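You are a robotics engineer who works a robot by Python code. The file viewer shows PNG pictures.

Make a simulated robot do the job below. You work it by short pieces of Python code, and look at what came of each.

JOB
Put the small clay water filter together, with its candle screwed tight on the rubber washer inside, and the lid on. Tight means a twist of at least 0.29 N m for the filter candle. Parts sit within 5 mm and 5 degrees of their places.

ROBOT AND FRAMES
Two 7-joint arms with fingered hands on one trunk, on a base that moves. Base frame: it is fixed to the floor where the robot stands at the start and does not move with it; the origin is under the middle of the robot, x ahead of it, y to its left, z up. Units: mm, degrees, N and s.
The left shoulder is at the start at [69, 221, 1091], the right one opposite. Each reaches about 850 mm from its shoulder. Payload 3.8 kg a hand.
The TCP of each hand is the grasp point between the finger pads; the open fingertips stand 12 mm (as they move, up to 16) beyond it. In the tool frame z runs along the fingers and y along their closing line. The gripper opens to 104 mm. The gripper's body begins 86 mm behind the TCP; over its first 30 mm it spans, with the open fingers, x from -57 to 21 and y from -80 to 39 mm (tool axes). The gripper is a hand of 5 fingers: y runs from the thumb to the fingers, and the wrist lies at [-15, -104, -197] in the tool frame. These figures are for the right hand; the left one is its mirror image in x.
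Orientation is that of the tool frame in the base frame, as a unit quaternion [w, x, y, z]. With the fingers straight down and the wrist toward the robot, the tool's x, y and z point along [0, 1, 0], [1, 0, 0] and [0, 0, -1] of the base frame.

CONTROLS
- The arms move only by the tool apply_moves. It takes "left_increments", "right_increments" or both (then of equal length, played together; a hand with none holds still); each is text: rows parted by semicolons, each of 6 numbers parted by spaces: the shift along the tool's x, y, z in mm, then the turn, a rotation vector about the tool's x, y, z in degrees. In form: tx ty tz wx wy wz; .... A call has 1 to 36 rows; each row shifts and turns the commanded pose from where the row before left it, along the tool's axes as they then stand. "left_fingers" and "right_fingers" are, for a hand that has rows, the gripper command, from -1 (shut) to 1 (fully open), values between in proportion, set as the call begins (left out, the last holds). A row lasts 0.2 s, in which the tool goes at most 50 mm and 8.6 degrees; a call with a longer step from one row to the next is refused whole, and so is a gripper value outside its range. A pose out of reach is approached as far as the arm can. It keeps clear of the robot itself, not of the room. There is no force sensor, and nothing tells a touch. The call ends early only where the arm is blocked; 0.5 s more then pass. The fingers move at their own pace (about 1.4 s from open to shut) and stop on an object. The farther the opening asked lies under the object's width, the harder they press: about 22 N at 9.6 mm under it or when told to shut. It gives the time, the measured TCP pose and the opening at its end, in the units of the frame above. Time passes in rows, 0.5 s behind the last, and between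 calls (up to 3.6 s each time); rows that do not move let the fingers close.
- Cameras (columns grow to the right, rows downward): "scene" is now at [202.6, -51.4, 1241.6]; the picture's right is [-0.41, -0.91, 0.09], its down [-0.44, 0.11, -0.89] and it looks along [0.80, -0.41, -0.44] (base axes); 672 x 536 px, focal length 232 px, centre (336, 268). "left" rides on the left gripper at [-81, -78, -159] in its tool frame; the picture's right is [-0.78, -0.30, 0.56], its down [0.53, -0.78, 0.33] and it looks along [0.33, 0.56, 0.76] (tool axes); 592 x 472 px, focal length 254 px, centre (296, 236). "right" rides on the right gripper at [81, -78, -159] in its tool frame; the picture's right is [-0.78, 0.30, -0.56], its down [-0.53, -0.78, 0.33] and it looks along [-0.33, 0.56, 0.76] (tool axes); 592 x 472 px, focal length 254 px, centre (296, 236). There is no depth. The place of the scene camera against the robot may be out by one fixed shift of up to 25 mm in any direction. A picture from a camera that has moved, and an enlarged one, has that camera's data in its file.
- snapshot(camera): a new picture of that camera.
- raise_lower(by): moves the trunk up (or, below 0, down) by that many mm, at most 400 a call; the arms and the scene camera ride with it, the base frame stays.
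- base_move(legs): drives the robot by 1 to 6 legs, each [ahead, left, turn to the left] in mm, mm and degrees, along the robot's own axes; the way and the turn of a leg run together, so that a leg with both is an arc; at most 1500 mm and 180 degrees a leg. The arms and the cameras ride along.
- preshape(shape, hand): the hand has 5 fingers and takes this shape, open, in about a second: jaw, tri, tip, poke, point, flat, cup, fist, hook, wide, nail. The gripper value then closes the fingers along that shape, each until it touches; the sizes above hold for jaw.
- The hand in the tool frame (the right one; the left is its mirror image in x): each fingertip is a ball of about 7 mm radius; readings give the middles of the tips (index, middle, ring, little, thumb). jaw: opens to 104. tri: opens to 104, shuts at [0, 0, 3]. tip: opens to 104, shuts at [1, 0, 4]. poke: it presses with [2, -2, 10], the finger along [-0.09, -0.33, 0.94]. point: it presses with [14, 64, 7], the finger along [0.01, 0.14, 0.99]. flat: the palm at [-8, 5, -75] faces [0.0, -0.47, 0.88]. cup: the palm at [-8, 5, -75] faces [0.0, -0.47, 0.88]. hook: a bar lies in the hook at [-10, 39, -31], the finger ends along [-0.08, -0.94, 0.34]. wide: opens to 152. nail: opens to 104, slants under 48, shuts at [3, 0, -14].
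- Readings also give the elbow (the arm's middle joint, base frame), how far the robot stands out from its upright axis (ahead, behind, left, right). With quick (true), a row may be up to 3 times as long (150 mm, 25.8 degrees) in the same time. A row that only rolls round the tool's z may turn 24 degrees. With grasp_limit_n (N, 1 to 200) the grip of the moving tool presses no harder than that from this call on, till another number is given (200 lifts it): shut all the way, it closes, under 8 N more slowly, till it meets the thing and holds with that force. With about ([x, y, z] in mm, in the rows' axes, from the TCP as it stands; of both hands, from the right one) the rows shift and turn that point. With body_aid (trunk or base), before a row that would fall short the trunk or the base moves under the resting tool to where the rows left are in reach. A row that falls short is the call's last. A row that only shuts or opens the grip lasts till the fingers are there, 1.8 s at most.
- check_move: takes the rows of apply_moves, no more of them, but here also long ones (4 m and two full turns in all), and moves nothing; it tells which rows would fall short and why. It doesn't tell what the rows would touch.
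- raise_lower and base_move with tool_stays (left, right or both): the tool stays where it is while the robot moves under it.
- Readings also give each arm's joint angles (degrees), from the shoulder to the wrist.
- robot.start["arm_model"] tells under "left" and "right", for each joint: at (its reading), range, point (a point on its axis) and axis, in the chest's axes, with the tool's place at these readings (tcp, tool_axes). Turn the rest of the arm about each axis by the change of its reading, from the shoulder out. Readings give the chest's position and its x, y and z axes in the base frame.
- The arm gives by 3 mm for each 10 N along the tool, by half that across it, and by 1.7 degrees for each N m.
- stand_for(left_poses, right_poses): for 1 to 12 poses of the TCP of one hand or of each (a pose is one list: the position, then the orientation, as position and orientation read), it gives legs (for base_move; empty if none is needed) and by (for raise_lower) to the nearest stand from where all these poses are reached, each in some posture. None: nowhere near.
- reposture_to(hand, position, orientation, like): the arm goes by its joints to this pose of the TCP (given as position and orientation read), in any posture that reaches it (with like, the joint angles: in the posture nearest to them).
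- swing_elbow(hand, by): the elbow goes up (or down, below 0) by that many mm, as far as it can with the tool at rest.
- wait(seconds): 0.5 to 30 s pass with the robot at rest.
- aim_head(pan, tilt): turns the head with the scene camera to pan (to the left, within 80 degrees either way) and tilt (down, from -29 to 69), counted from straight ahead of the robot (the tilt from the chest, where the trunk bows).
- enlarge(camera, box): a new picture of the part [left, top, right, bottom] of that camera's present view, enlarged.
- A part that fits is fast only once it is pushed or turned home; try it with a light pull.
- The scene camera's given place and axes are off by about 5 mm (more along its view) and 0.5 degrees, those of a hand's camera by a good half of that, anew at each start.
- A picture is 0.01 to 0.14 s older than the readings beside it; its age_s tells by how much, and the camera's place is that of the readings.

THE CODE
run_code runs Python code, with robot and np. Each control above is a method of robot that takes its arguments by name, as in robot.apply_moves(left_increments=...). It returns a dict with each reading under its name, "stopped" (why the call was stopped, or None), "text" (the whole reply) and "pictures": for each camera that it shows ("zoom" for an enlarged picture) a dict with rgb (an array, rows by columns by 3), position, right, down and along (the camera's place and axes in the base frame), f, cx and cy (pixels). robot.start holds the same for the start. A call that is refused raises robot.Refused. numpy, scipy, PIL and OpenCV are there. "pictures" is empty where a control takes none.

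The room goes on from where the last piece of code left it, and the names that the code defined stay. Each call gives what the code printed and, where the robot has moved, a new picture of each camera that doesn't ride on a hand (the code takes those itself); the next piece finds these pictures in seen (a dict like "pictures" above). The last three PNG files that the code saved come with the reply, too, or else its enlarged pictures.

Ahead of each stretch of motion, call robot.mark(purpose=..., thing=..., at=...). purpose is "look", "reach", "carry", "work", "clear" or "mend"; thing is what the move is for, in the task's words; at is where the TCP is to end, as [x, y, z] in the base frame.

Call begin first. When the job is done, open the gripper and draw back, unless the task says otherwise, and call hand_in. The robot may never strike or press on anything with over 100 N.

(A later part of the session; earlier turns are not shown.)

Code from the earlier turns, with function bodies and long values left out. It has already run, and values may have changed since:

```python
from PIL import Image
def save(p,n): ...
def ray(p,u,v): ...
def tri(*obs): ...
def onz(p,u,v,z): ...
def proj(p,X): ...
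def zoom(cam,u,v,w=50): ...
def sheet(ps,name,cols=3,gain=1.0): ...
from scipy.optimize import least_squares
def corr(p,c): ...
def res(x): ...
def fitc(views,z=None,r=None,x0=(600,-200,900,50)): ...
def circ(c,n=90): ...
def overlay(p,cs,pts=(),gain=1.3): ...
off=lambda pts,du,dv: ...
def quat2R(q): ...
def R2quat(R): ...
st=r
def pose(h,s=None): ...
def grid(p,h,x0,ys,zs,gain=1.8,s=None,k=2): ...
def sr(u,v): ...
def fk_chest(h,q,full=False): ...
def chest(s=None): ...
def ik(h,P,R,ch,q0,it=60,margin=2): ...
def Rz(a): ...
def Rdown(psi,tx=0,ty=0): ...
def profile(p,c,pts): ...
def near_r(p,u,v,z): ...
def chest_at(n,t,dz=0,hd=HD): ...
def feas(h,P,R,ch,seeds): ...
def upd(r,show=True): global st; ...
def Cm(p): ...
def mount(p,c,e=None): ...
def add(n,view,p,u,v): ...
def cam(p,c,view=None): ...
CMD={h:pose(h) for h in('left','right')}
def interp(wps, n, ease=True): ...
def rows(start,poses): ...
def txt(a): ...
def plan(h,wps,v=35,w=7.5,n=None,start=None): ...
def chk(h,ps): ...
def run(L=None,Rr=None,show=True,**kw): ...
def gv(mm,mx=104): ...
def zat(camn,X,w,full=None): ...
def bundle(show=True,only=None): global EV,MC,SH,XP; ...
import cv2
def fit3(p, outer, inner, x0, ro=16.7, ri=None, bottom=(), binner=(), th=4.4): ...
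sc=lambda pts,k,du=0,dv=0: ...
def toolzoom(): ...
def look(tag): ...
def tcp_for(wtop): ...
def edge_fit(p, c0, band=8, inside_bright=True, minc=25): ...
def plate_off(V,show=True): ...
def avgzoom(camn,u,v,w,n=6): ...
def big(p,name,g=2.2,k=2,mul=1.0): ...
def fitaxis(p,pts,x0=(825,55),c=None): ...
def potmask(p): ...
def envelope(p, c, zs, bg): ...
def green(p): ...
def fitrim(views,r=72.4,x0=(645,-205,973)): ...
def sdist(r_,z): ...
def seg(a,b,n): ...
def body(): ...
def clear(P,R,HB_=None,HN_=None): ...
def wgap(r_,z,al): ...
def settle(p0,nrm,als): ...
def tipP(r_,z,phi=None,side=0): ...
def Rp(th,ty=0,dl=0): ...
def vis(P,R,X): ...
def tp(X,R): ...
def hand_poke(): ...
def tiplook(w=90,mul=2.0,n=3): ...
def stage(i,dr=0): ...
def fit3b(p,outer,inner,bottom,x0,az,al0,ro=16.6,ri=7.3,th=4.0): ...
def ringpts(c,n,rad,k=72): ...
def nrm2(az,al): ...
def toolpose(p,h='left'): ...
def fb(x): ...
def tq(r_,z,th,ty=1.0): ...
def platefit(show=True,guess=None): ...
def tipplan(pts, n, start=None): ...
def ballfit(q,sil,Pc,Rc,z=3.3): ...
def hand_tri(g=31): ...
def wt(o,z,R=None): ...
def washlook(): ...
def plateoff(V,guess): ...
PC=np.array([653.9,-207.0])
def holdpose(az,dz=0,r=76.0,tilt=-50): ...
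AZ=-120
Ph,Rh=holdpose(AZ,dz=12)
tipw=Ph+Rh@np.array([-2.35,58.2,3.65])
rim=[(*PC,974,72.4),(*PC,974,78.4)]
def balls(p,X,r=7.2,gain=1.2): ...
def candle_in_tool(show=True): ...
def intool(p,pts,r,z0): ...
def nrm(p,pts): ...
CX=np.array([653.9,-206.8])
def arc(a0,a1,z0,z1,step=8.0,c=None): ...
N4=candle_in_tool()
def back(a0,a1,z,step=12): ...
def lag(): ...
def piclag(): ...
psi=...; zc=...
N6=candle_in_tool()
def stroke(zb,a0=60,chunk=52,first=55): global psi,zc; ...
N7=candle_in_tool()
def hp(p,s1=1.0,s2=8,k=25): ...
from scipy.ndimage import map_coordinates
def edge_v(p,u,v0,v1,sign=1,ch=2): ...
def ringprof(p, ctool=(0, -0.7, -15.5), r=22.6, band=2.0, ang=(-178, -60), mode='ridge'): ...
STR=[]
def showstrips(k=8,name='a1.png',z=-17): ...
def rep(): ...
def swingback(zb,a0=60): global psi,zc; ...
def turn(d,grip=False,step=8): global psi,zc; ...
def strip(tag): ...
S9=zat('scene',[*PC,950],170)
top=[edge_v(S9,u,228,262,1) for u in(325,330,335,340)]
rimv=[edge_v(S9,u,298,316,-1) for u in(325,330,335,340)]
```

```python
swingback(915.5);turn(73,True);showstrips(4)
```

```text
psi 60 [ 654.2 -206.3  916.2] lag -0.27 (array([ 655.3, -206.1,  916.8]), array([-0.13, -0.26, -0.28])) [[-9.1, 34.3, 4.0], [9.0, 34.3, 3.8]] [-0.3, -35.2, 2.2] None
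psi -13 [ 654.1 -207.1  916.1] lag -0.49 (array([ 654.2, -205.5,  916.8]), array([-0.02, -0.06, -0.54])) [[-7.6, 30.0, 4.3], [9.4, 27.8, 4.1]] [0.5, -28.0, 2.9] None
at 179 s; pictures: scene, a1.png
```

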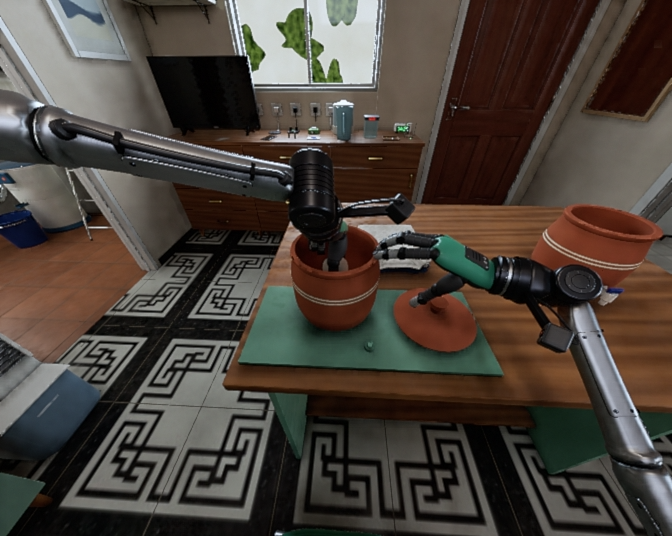

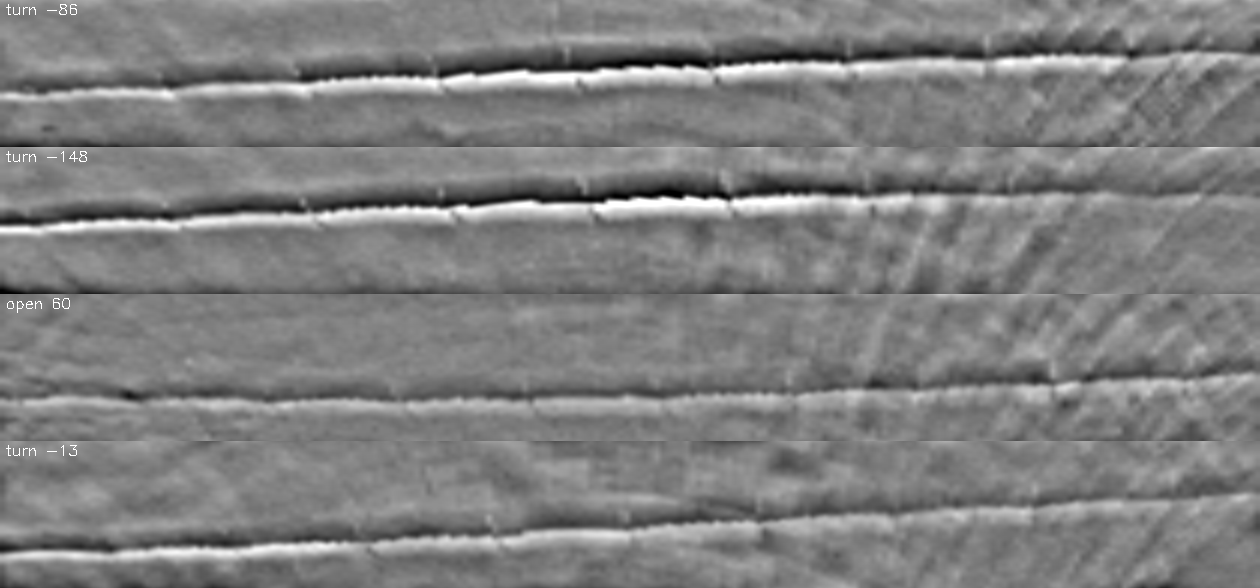

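```python
def recentre(p):
    c=np.array([0,-.7,-17.])
    for it in range(3):
        th,rr,im=ringprof(p,ctool=c,r=22.6,band=2.2 if it==0 else 1.0,ang=(-200,-100))
        d=cv2.GaussianBlur(im,(0,0),sigmaX=3,sigmaY=2);d=d-cv2.GaussianBlur(d,(0,0),sigmaX=1,sigmaY=10);d=np.gradient(d,axis=0);d[:6]=0;d[-6:]=0
        r=rr[d.argmax(0)];t=np.radians(th)
        s=least_squares(lambda x:22.6+x[0]*np.cos(t)+x[1]*np.sin(t)+x[2]-r,[0,0,0],loss='cauchy',f_scale=.1)
        s2=least_squares(lambda x:22.6+x[0]*np.cos(t)+x[1]*np.sin(t)-r,s.x[:2],loss='cauchy',f_scale=.1)
        c[:2]+=s2.x
    return c
def showstrips(k=8,name='a1.png'):
    ims=[]
    for tag,p in STR[-k:]:
        c=recentre(p)
        th,rr,im=ringprof(p,ctool=c,band=1.5,ang=(-205,-100));d=im-cv2.GaussianBlur(im,(0,0),sigmaX=1,sigmaY=12)
        a=cv2.resize(np.clip(128+d*32,0,255).astype(np.uint8),None,fx=6,fy=1);a=np.ascontiguousarray(a);cv2.putText(a,str(tag)+str(c[:2].round(1)),(5,14),0,.5,255);ims.append(a)
    Image.fromarray(np.vstack(ims)).save(name)
showstrips(8)
```

```text
at 179 s; pictures: a1.png
```

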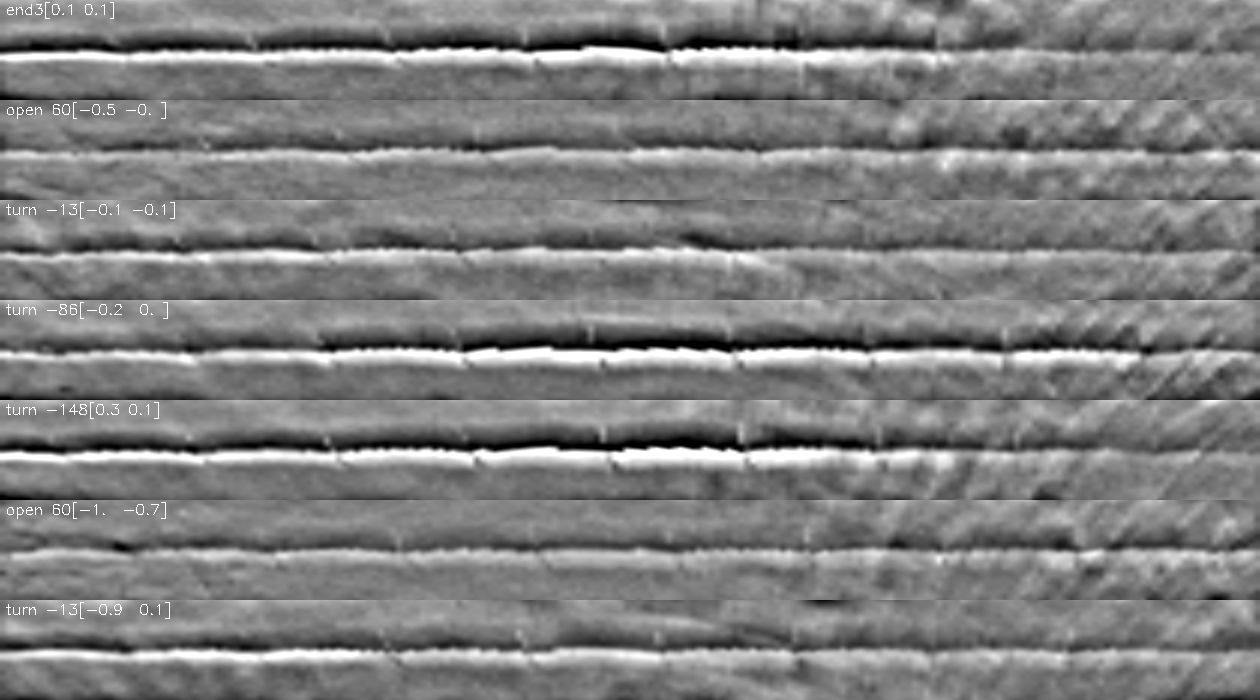

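```python
turn(73);showstrips(4)
```

```text
psi -86 [ 654.4 -207.1  915.7] lag -0.56 (array([ 653.3, -205.4,  915.7]), array([-0.54, -0.05, -0.53])) [[-8.2, 28.1, 4.4], [9.4, 27.8, 4.1]] [0.5, -28.0, 2.9] None
at 182 s; pictures: scene, a1.png
```

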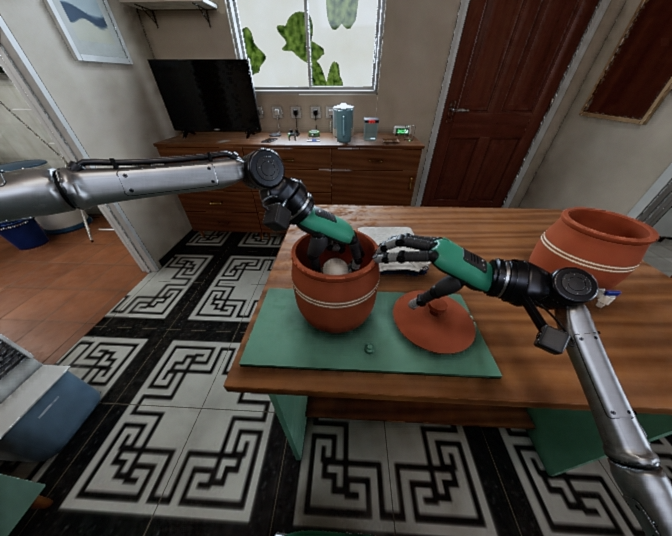

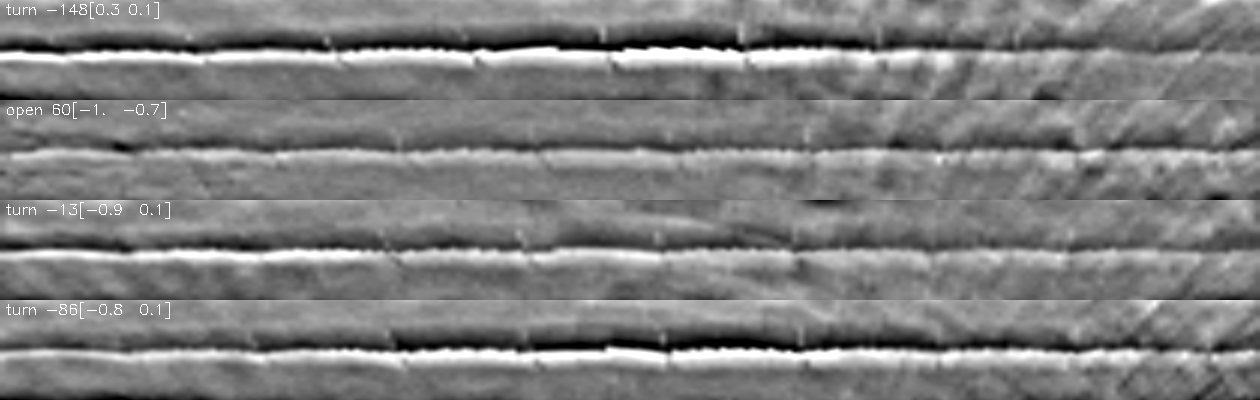

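```python
def height():
    S=zat('scene',[*PC,950],170)
    top=[edge_v(S,u,228,262,1) for u in(325,330,335,340)];rimv=[edge_v(S,u,298,316,-1) for u in(325,330,335,340)];print('height px',np.round(top,2),np.round(rimv,2),round(np.mean(rimv)-np.mean(top),2),S['cy']);return S
turn(62);showstrips(4);S10=height();N10=candle_in_tool();sheet([N10,S10],'a2.png',2,1.8)
```

```text
psi -148 [ 654.6 -206.9  914.6] lag -0.41 (array([ 655. , -206.1,  916.2]), array([-0.17,  0.21, -0.31])) [[-8.2, 28.1, 4.4], [9.5, 26.9, 3.4]] [0.5, -28.0, 2.9] None
height px [244.74 243.24 242.68 242.19] [306.8  306.95 307.18 307.1 ] 63.8 285.8
pic TCP [ 655.  -206.1  916.2]
at 184 s; pictures: scene, a1.png, a2.png
```

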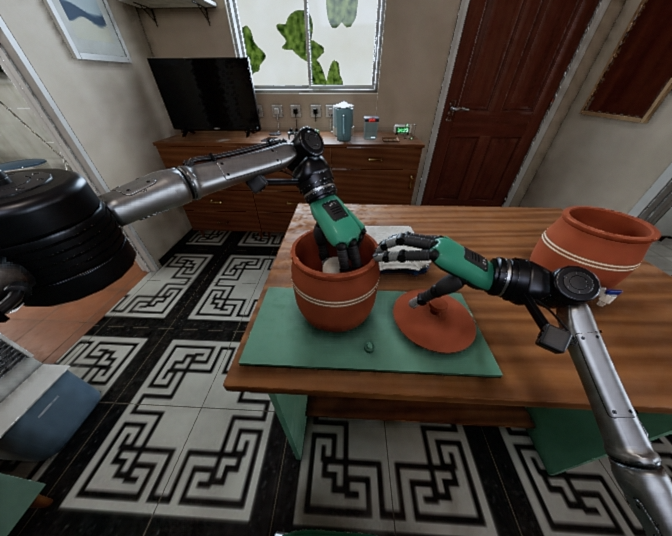

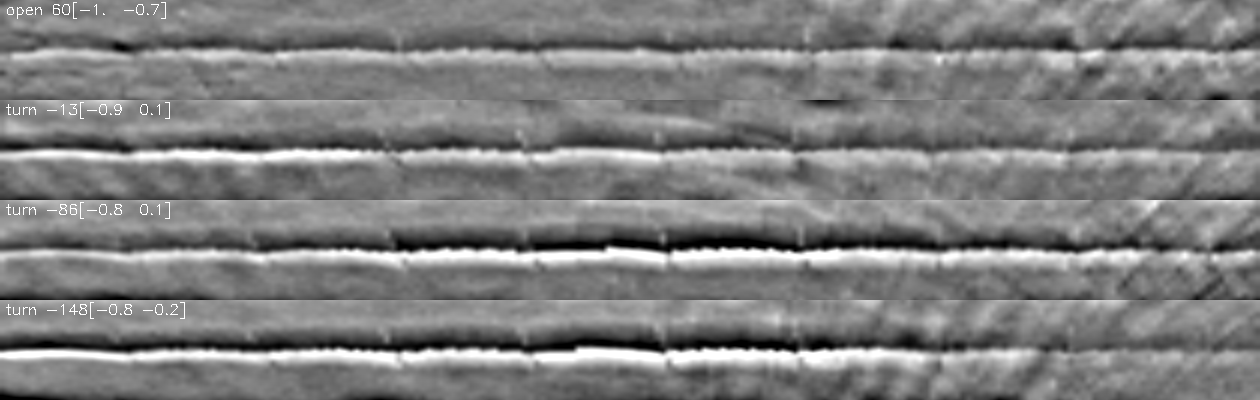

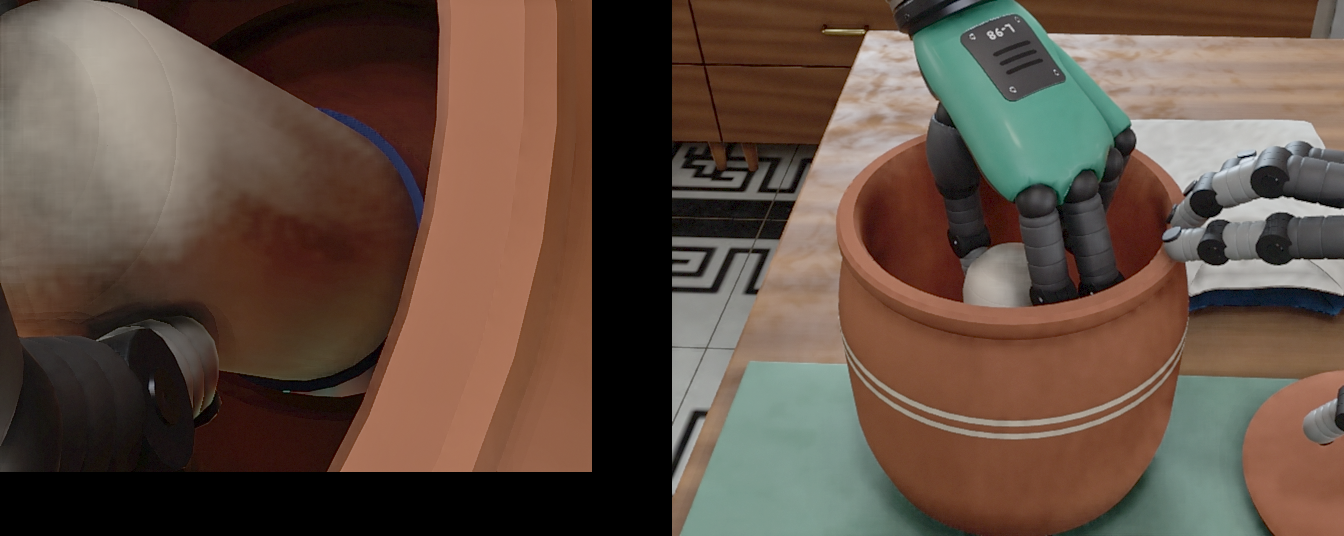

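```python
def potstrip(p,c,z,r,a0,a1,band=3,view=None,cc='L'):
    q=cam(p,cc,view);g=cv2.GaussianBlur(p['rgb'].astype(np.float32).mean(2),(0,0),.6)
    th=np.radians(np.arange(a0,a1,.1));rr=np.arange(r-band,r+band,.04)
    X=np.stack([c[0]+rr[:,None]*np.cos(th),c[1]+rr[:,None]*np.sin(th),z+0*rr[:,None]*th],-1)
    uv=proj(q,X.reshape(-1,3));return np.degrees(th),rr,map_coordinates(g,[uv[:,1]-.5,uv[:,0]-.5],order=3).reshape(len(rr),len(th))
def facetphase(p,a0,a1,r=71.3,z=972.5,band=3.5,N=48,cc='L',view=None,sign=1):
    th,rr,im=potstrip(p,PC,z,r,a0,a1,band,view,cc);d=sign*np.gradient(cv2.GaussianBlur(im,(0,0),2),axis=0)
    i=d[4:-4].argmax(0)+4;w=np.array([np.clip(d[k-4:k+5,j],0,None) for j,k in enumerate(i)]);e=rr[i]+.04*(w@np.arange(-4,5))/w.sum(1)
    t=np.radians(th);x=(th-th.mean())/10
    A=np.c_[np.ones_like(t),x,x*x,x**3,np.cos(N*t),np.sin(N*t)];k=np.linalg.lstsq(A,e,rcond=None)[0]
    return round(np.degrees(np.arctan2(k[5],k[4]))/N,2),round(np.hypot(k[4],k[5]),3),round((A@k-e).std(),3),k[:3].round(2)
for n,p in(('N4',N4),('N6',N6),('N7',N7),('N10',N10)):
    c=cam(p,'L');a=[onz(c,u,v,973)[:2]-PC for u,v in((445,10),(360,460))];a=[np.degrees(np.arctan2(b[1],b[0])) for b in a]
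    print(n,np.round(a,1),[facetphase(p,min(a)+1,max(a)-1,N=N) for N in(48,)])
print(pose('right')[0],st['right_fingertips'])
RP=[]
def rpic():
    full=robot.snapshot(camera='right')['pictures']['right'];X=np.r_[PC+85*np.array([np.cos(np.radians(-160)),np.sin(np.radians(-160))]),940];u,v=proj(full,X)[0];p=avgzoom('right',u,v,110,3);RP.append(p);return p
big(rpic(),'a1.png',1.2,2)
```

```text
N4 [96.4 66.3] [(np.float64(1.93), np.float64(0.106), np.float64(0.185), array([73.66, -0.46, -0.35]))]
N6 [95.8 66.4] [(np.float64(2.92), np.float64(0.122), np.float64(0.156), array([73.09, -0.19, -0.4 ]))]
N7 [95.3 67.3] [(np.float64(1.02), np.float64(0.01), np.float64(0.06), array([74.23,  0.22, -0.09]))]
N10 [95.4 66.6] [(np.float64(-1.17), np.float64(0.088), np.float64(0.169), array([72.77, -1.03, -0.11]))]
[ 592.1 -310.   934.8] [[5.9, 56.3, 3.0], [-10.8, 59.3, 4.6], [-27.9, 58.9, -0.5], [-43.3, 56.7, -19.4], [0.2, -59.6, 1.4]]
at 184 s; pictures: a1.png
```

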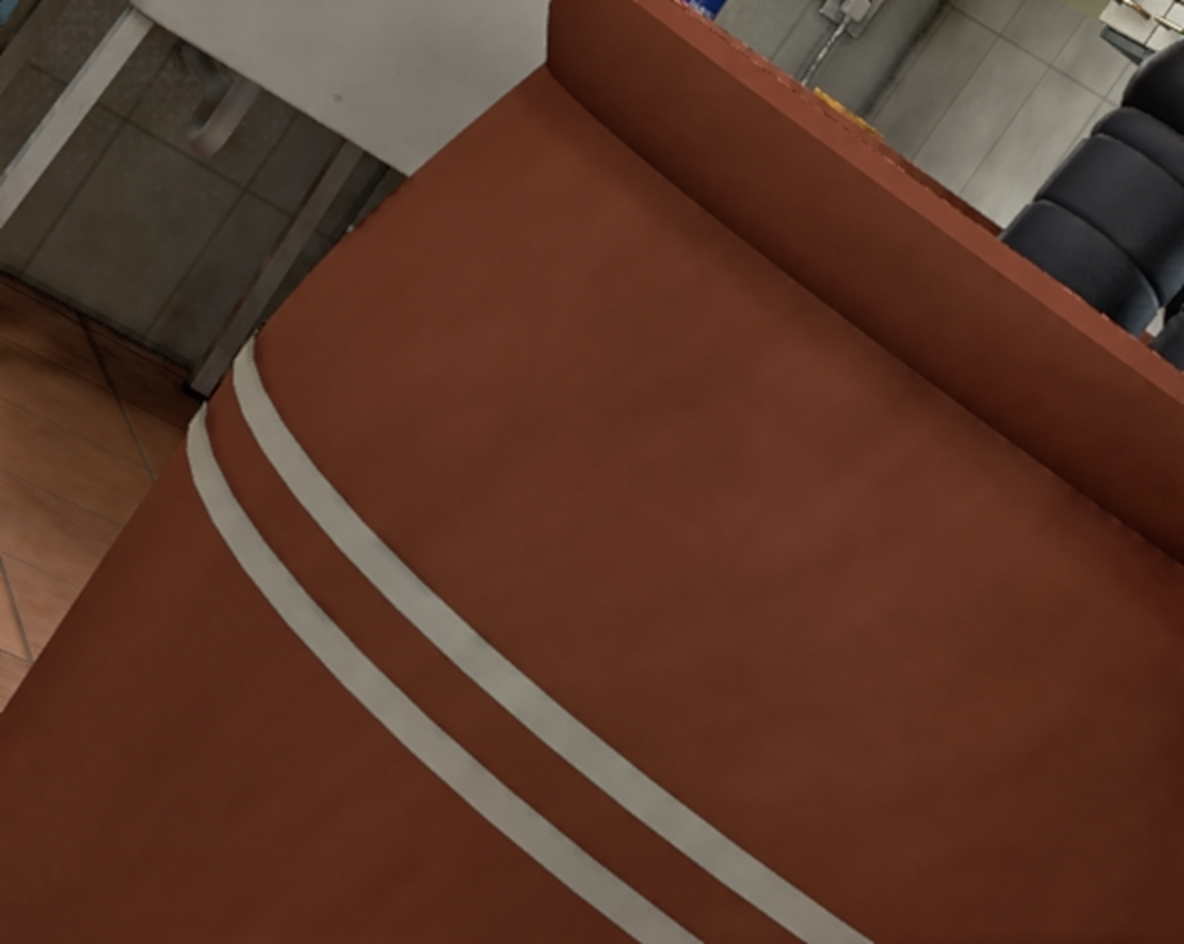

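```python
def rimstrips(ps,a0,a1,name='a1.png',r=76,band=6.5):
    ims=[]
    for n,p in ps:
        th,rr,im=potstrip(p,PC,974,r,a0,a1,band);d=np.gradient(cv2.GaussianBlur(im,(0,0),1.5),axis=0)
        d=np.abs(d);a=np.clip(255*d/(d+.25),0,255).astype(np.uint8);a=np.ascontiguousarray(cv2.resize(a,(1200,260)));cv2.putText(a,n,(5,14),0,.5,255);ims.append(a)
    Image.fromarray(np.vstack(ims)).save(name)
rimstrips((('N4',N4),('N6',N6),('N7',N7),('N10',N10)),66,96)
```

```text
at 184 s; pictures: a1.png
```

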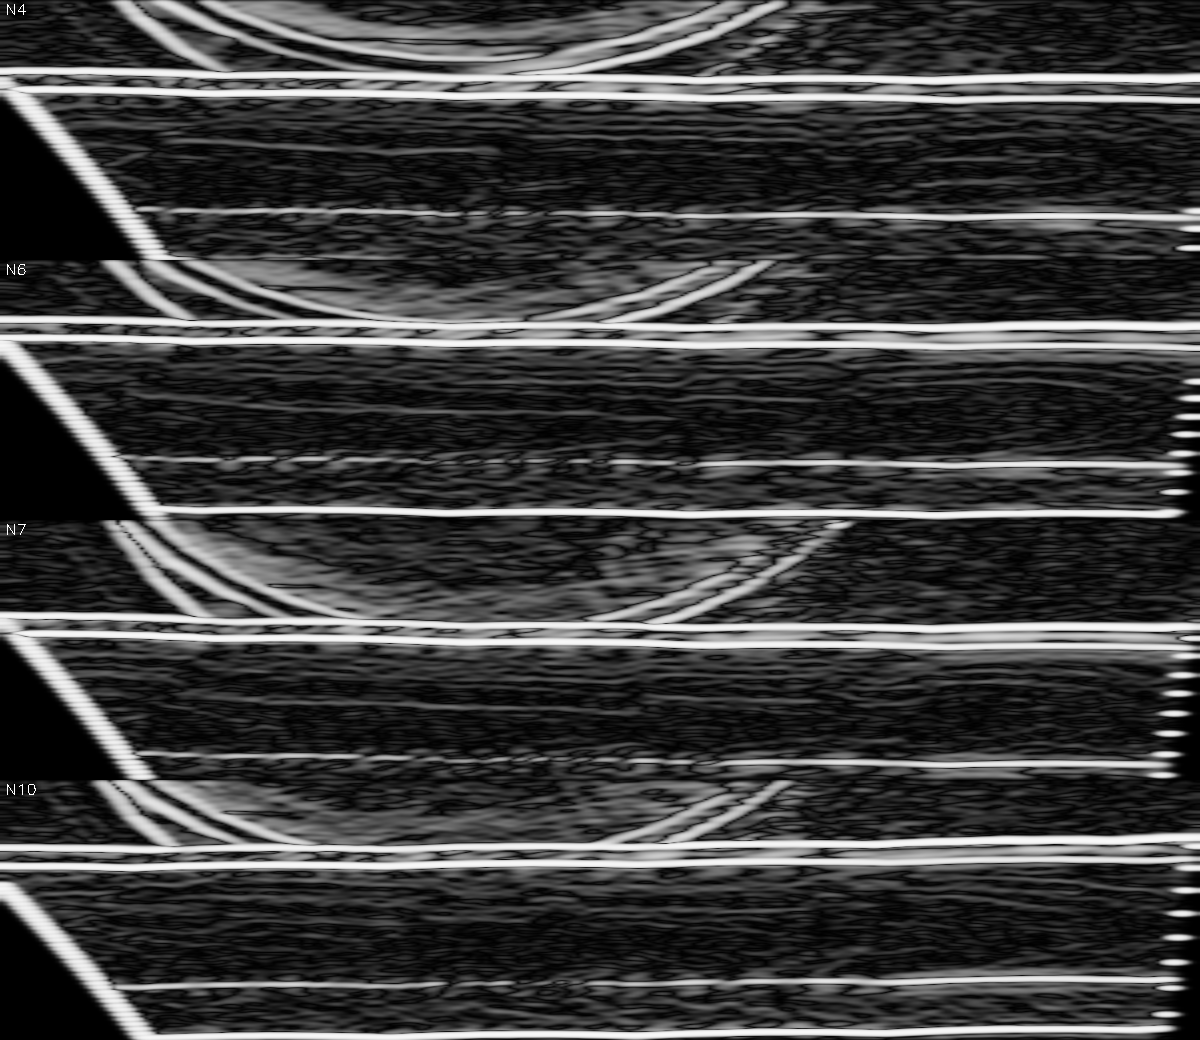

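```python
swingback(914.8);turn(73,True);showstrips(4)
```

```text
psi 60 [ 654.3 -206.6  915.9] lag -0.27 (array([ 654.6, -206.8,  917.5]), array([ 0.08, -0.07, -0.15])) [[-8.7, 35.6, 4.1], [9.0, 34.5, 4.0]] [0.7, -35.6, 3.6] None
psi -13 [ 653.7 -206.   916.1] lag 0.25 (array([ 653.4, -206.6,  915.6]), array([-0.  , -0.32,  0.11])) [[-7.8, 29.0, 4.7], [10.4, 27.1, 3.7]] [-4.3, -28.7, 3.8] None
at 193 s; pictures: scene, a1.png
```

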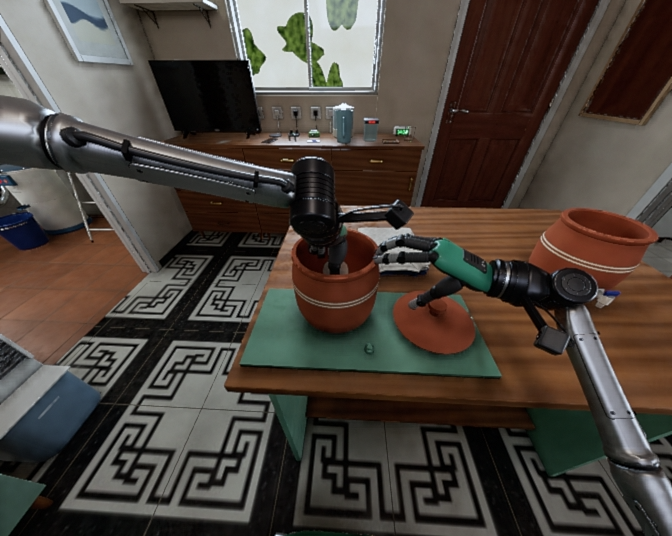

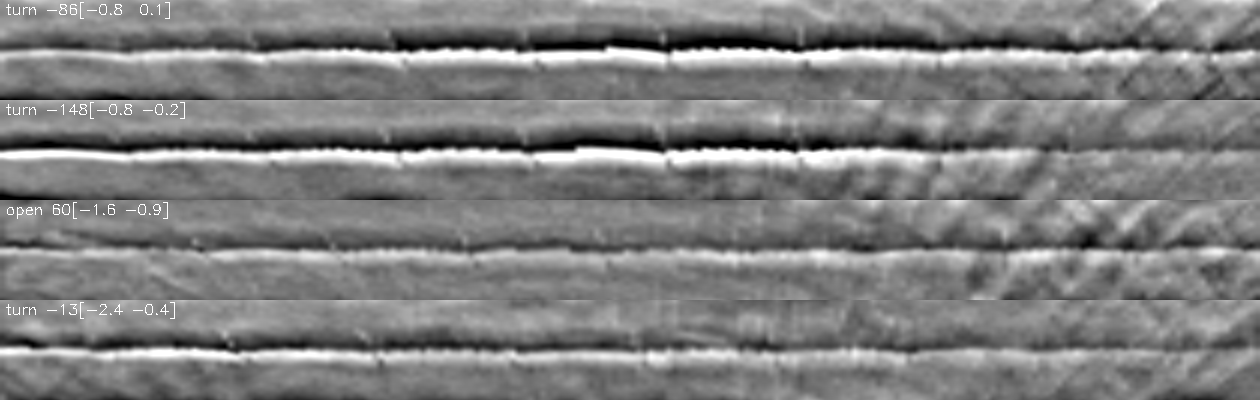

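```python
print(pose('right')[0],st['right_fingertips'],st['left_finger_gap'])
T1=zat('left',[*PC,900],330);T2=zat('scene',[*PC,950],170);T3=rpic();T4=zat('right',tipw+[0,0,-16],120)
sheet([T1,T2,T3,T4],'a1.png',2,1.5)
```

```text
[ 591.8 -309.9  935.2] [[6.1, 55.9, 3.6], [-10.7, 60.2, 3.3], [-27.9, 58.9, -0.5], [-43.3, 56.7, -19.4], [0.2, -59.6, 1.4]] 40.2
at 193 s; pictures: a1.png
```

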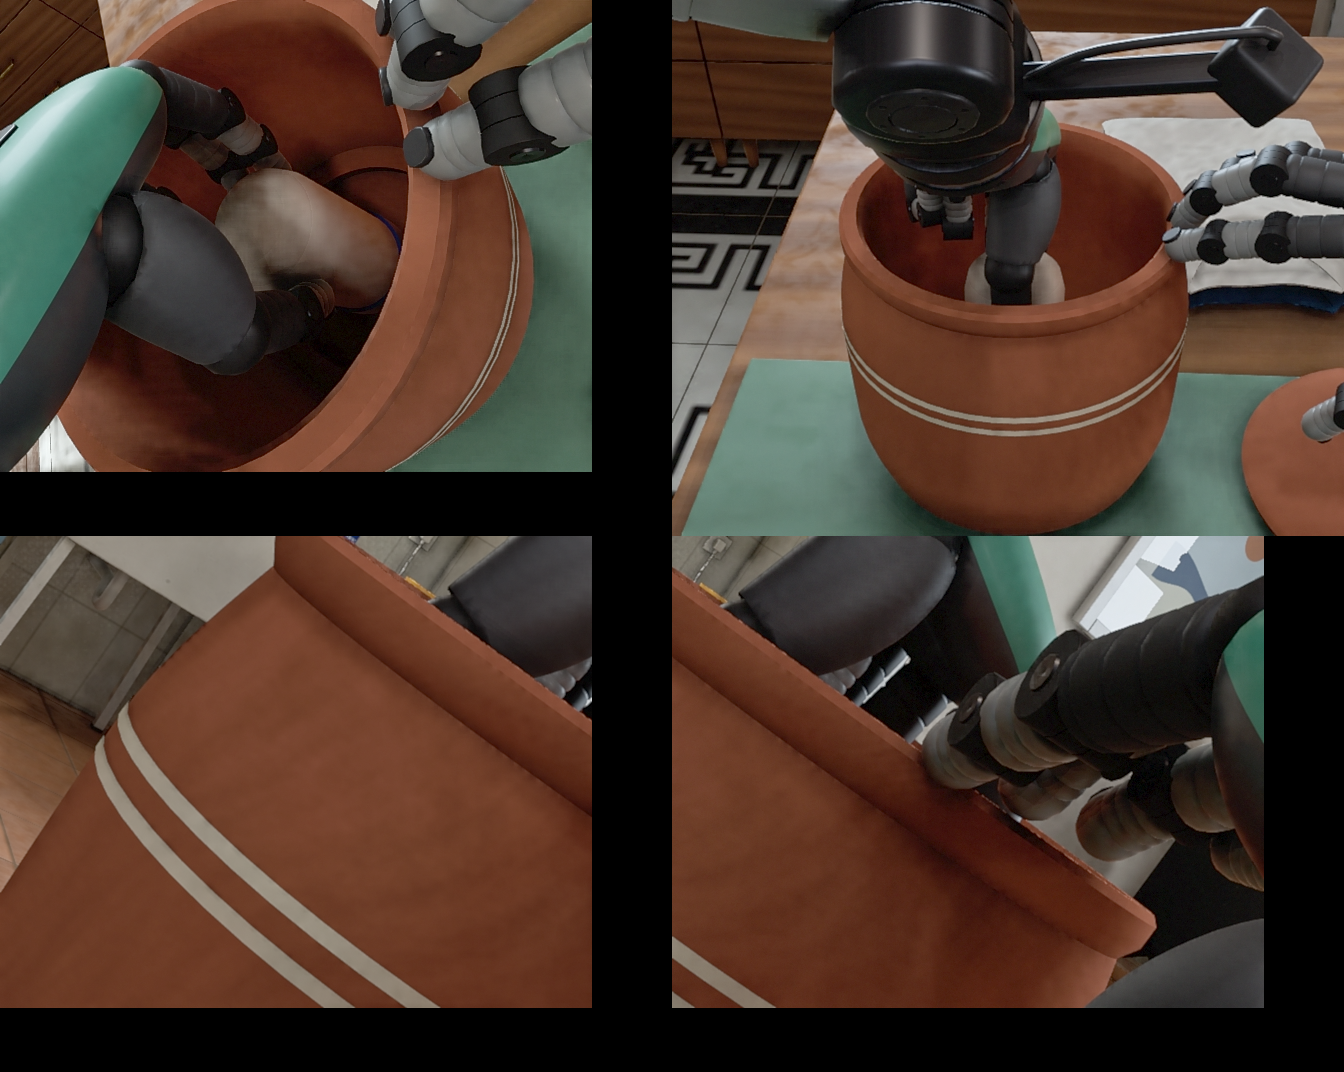

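```python
RIM=[]
def rimpic(tag):
    full=robot.snapshot(camera='left')['pictures']['left'];az=np.arctan2(*(np.array(full['position'])[:2]-PC)[::-1])
    u,v=proj(full,np.r_[PC+75*np.array([np.cos(az),np.sin(az)]),974])[0];p=avgzoom('left',u,v,140,3);RIM.append((tag,p));return p
rimpic('-13')
turn(10,step=3.5);rimpic('%d'%psi);showstrips(4)
rimstrips(RIM,-168,-132,'a2.png');print(pose('right')[0],st['right_fingertips'][:2])
```

```text
psi -23 [ 655.7 -206.3  916.2] lag 0.83 (array([ 656. , -205.4,  916.7]), array([-0.39, -0.19,  0.75])) [[-7.8, 29.0, 4.7], [10.4, 27.1, 3.7]] [-3.3, -28.5, 3.2] None
[ 592.7 -308.2  936.2] [[6.1, 55.9, 3.6], [-10.7, 60.2, 3.3]]
at 194 s; pictures: scene, a1.png, a2.png
```

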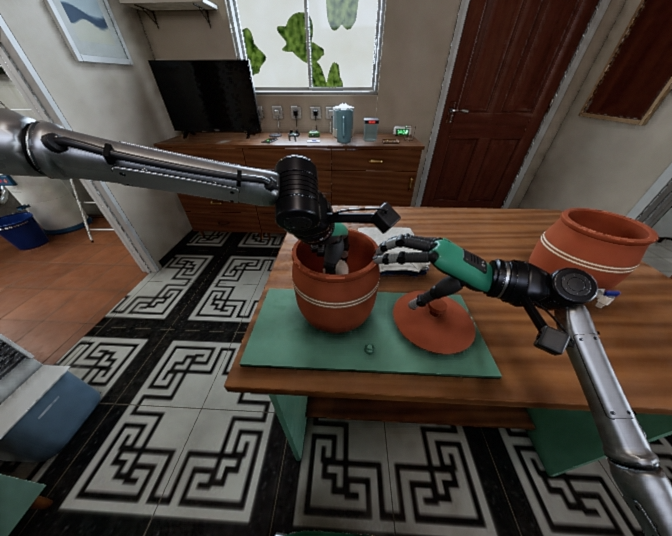

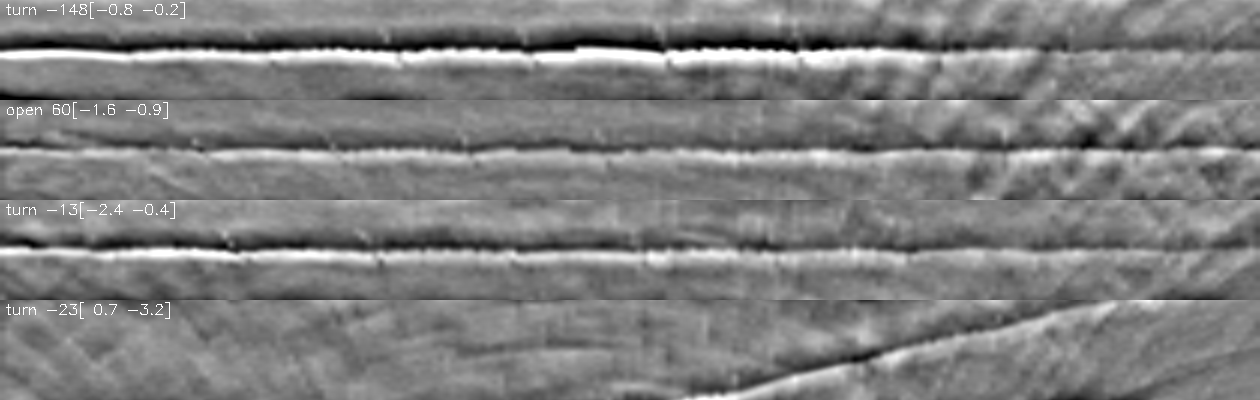

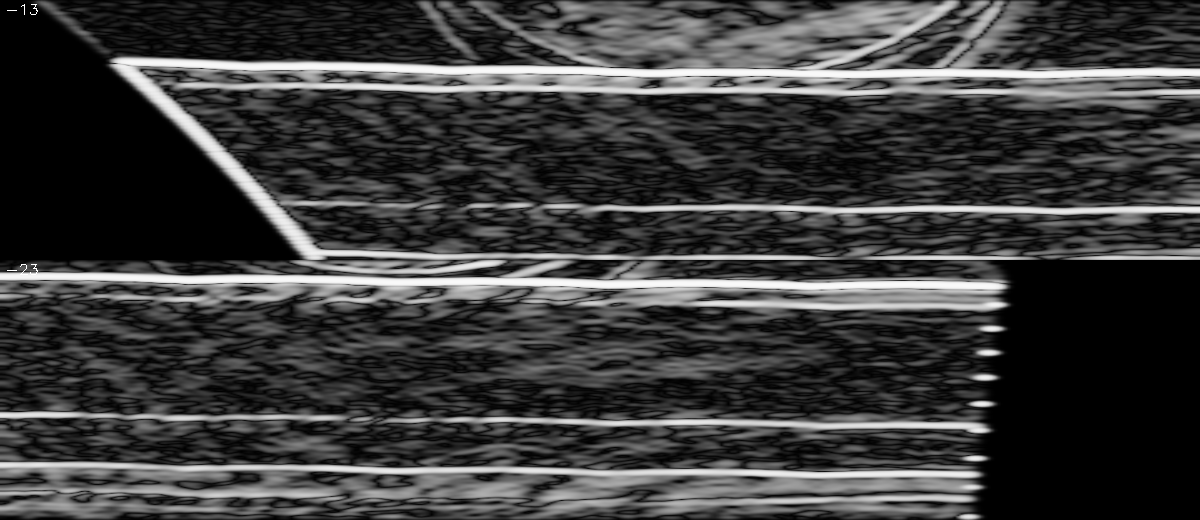

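```python
_rc=recentre
def recentre(p,c0=None):
    best=None
    for c0 in([0,-.7],[-2.5,-.5],[-4,-1]):
        c=np.array([*c0,-17.])
        for it in range(3):
            th,rr,im=ringprof(p,ctool=c,r=22.6,band=2.2 if it==0 else 1.0,ang=(-200,-100))
            d=cv2.GaussianBlur(im,(0,0),sigmaX=3,sigmaY=2);d=d-cv2.GaussianBlur(d,(0,0),sigmaX=1,sigmaY=10);d=np.gradient(d,axis=0);d[:6]=0;d[-6:]=0
            r=rr[d.argmax(0)];t=np.radians(th)
            s2=least_squares(lambda x:22.6+x[0]*np.cos(t)+x[1]*np.sin(t)-r,[0,0],loss='cauchy',f_scale=.1);c[:2]+=s2.x
        if best is None or s2.cost<best[0]:best=(s2.cost,c)
    return best[1]
showstrips(3)
T5=zat('left',[*PC,900],330);T6=zat('scene',[*PC,950],170)
sheet([T1,T5,T2,T6],'a2.png',2,1.5)
```

```text
at 194 s; pictures: a1.png, a2.png
```

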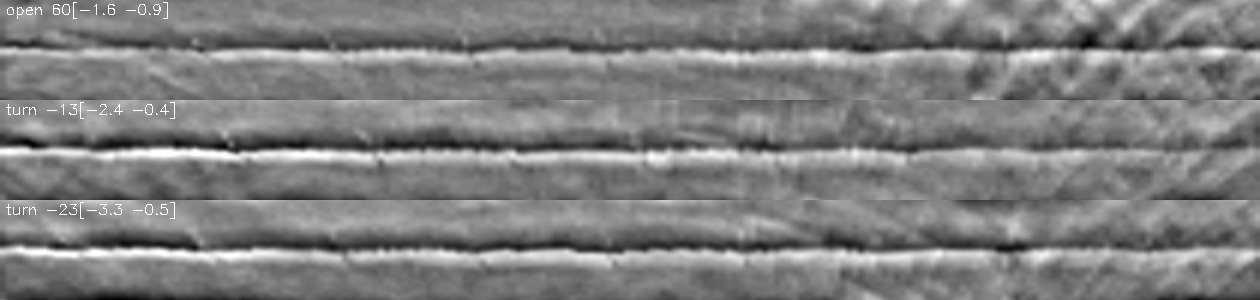

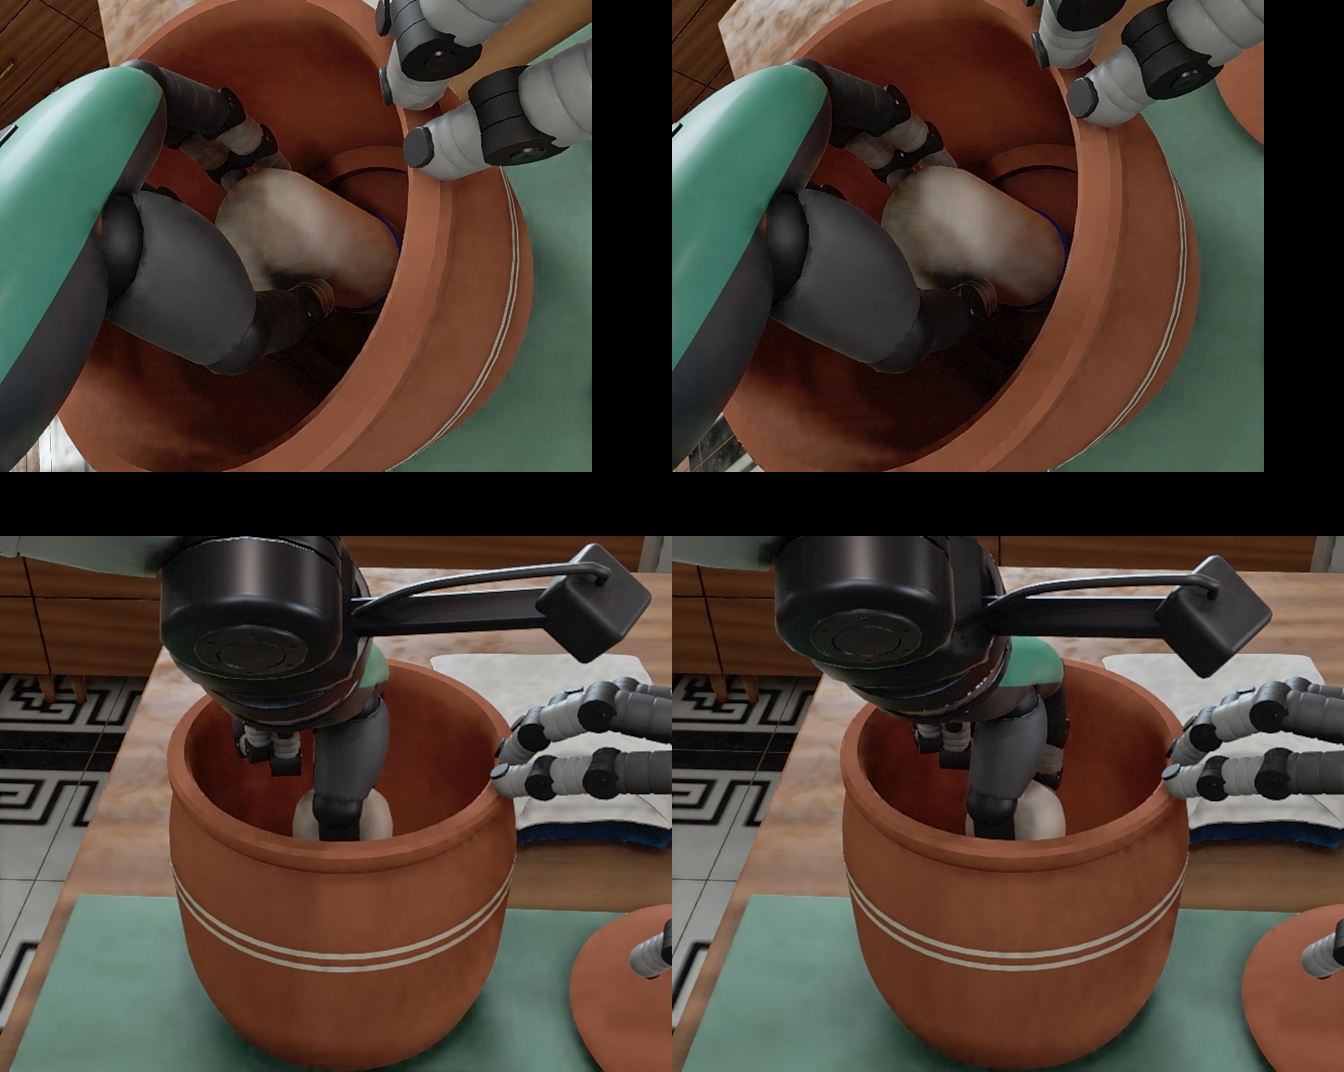

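```python
turn(9,step=3.5);rimpic('%d'%psi);showstrips(3)
rimstrips(RIM,-178,-142,'a2.png');print(pose('right')[0],st['right_fingertips'][:2])
```

```text
psi -32 [ 658.1 -204.1  915.3] lag 1.33 (array([ 657.7, -205.4,  916.1]), array([-0.32, -0.32,  1.22])) [[-7.8, 29.5, 3.8], [9.4, 27.1, 4.3]] [-0.2, -28.2, 3.5] None
[ 592.7 -307.   936.6] [[7.4, 55.8, 2.3], [-10.7, 60.2, 3.3]]
at 196 s; pictures: scene, a1.png, a2.png
```

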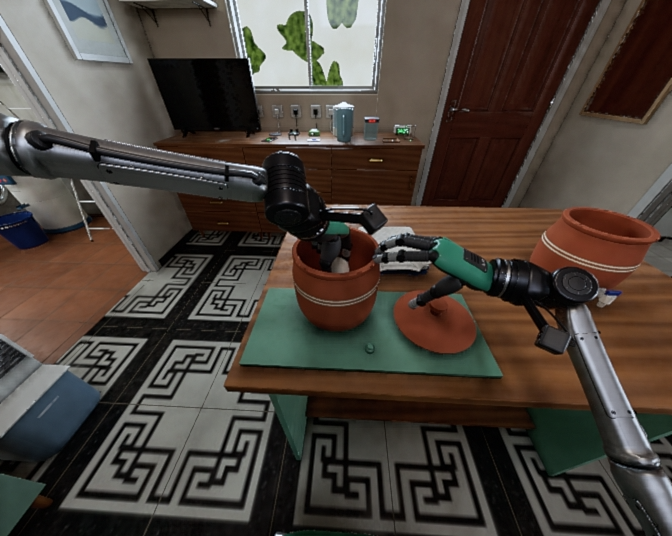

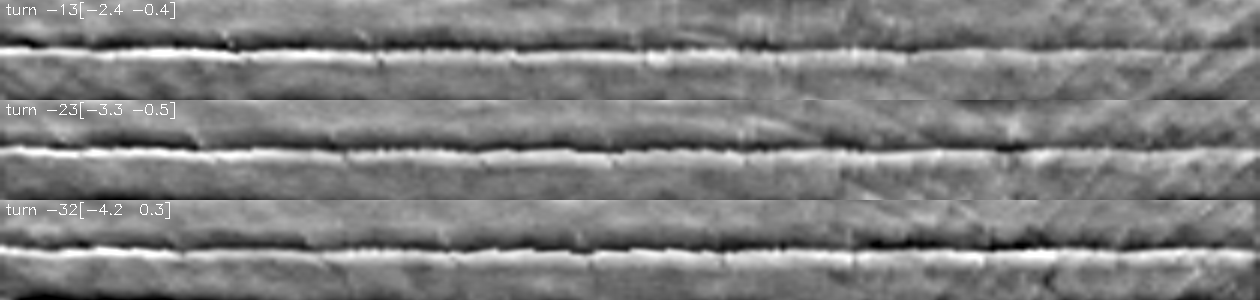

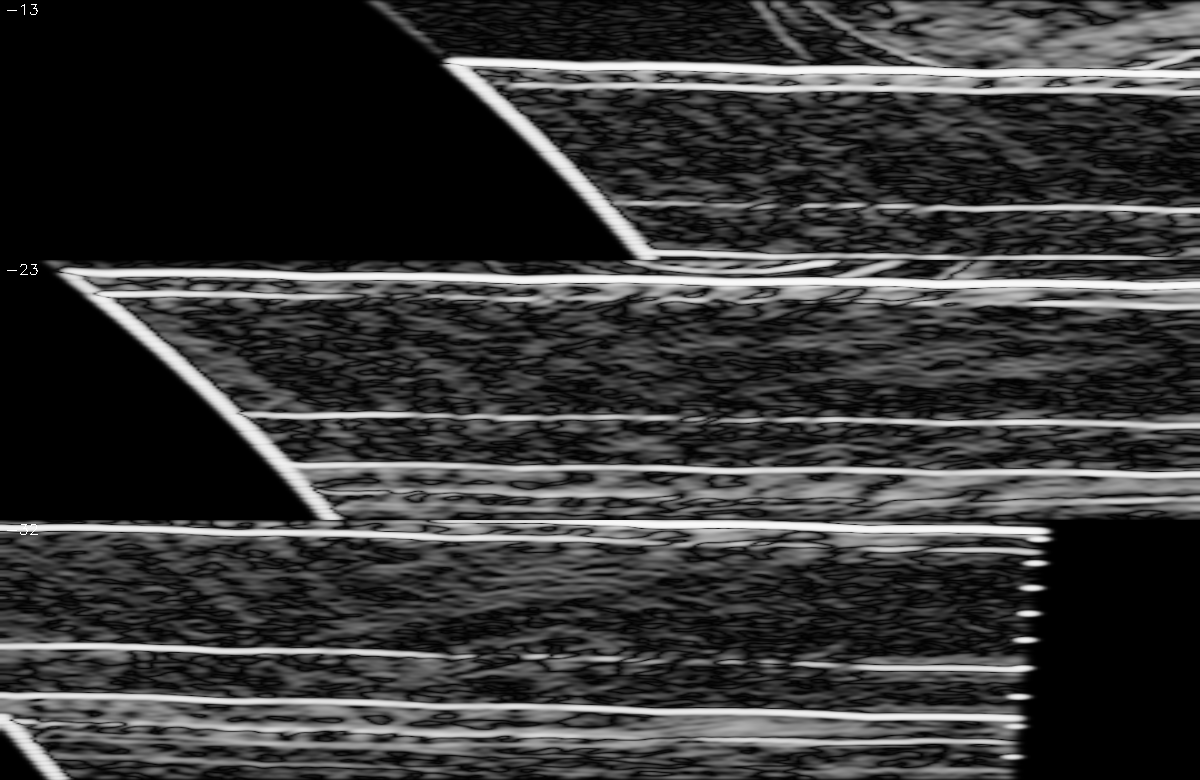

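```python
robot.mark(purpose='clear',thing='filter candle',at=[656,-207.5,1003])
R0=CMD['left'][1];C2=np.array([656.0,-207.5])
psL=[CMD['left'],(np.r_[C2,917],Rdown(-31))]+plan('left',[((*C2,975),Rdown(-31)),((*C2,1003),Rdown(-36))],start=(np.r_[C2,917],Rdown(-31)),v=18)
Pr,Rr_=CMD['right'];out=np.array([np.cos(np.radians(AZ)),np.sin(np.radians(AZ)),0])
psR=[CMD['right']]*3+plan('right',[(Pr+[0,0,14],Rh),(Pr+[0,0,42]+out*22,Rh)],n=len(psL)-3)
print(len(psL),len(psR))
run(psL,psR,left_fingers=gv(54))
U1=zat('left',[*PC,930],300);U2=zat('scene',[*PC,930],170);U3=zat('right',[*PC,900],260);U4=zat('left',[*PC,840],110)
sheet([overlay(cam(U1,'L'),rim),U2,U3,U4],'a1.png',2,1.4)
```

```text
9 9
left t 198.9 stopped None P [ 657.3 -208.  1004. ] err [ 1.3 -0.5  1. ] rot err [-0.2  -0.1  -0.41] gap 54.7 
  tips [[-9.0, 33.9, 4.5], [9.2, 34.2, 3.8], [25.0, -7.1, -54.9], [35.5, -8.0, -62.5], [-0.4, -36.6, 3.4]] 
  J [134.9, 35.5, -109.6, 104.5, 89.5, -56.5, 46.8] elbow [466.3, 176.3, 1216.7] chest [143.8, -138.5, 1097.4]
right t 198.9 stopped None P [ 581.4 -327.3  972.9] err [-1.4 -1.8 -1.1] rot err [-0.01  0.17  0.03] gap 103.6 
  tips [[5.4, 57.6, 2.9], [-10.7, 60.2, 3.3], [-27.9, 58.9, -0.5], [-43.3, 56.7, -19.4], [0.2, -59.6, 1.4]] 
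  J [26.9, 25.0, 2.7, 114.1, 99.0, -69.6, -47.8] elbow [208.6, -504.7, 840.7] chest [143.8, -138.5, 1097.4]
at 199 s; pictures: scene, a1.png
```

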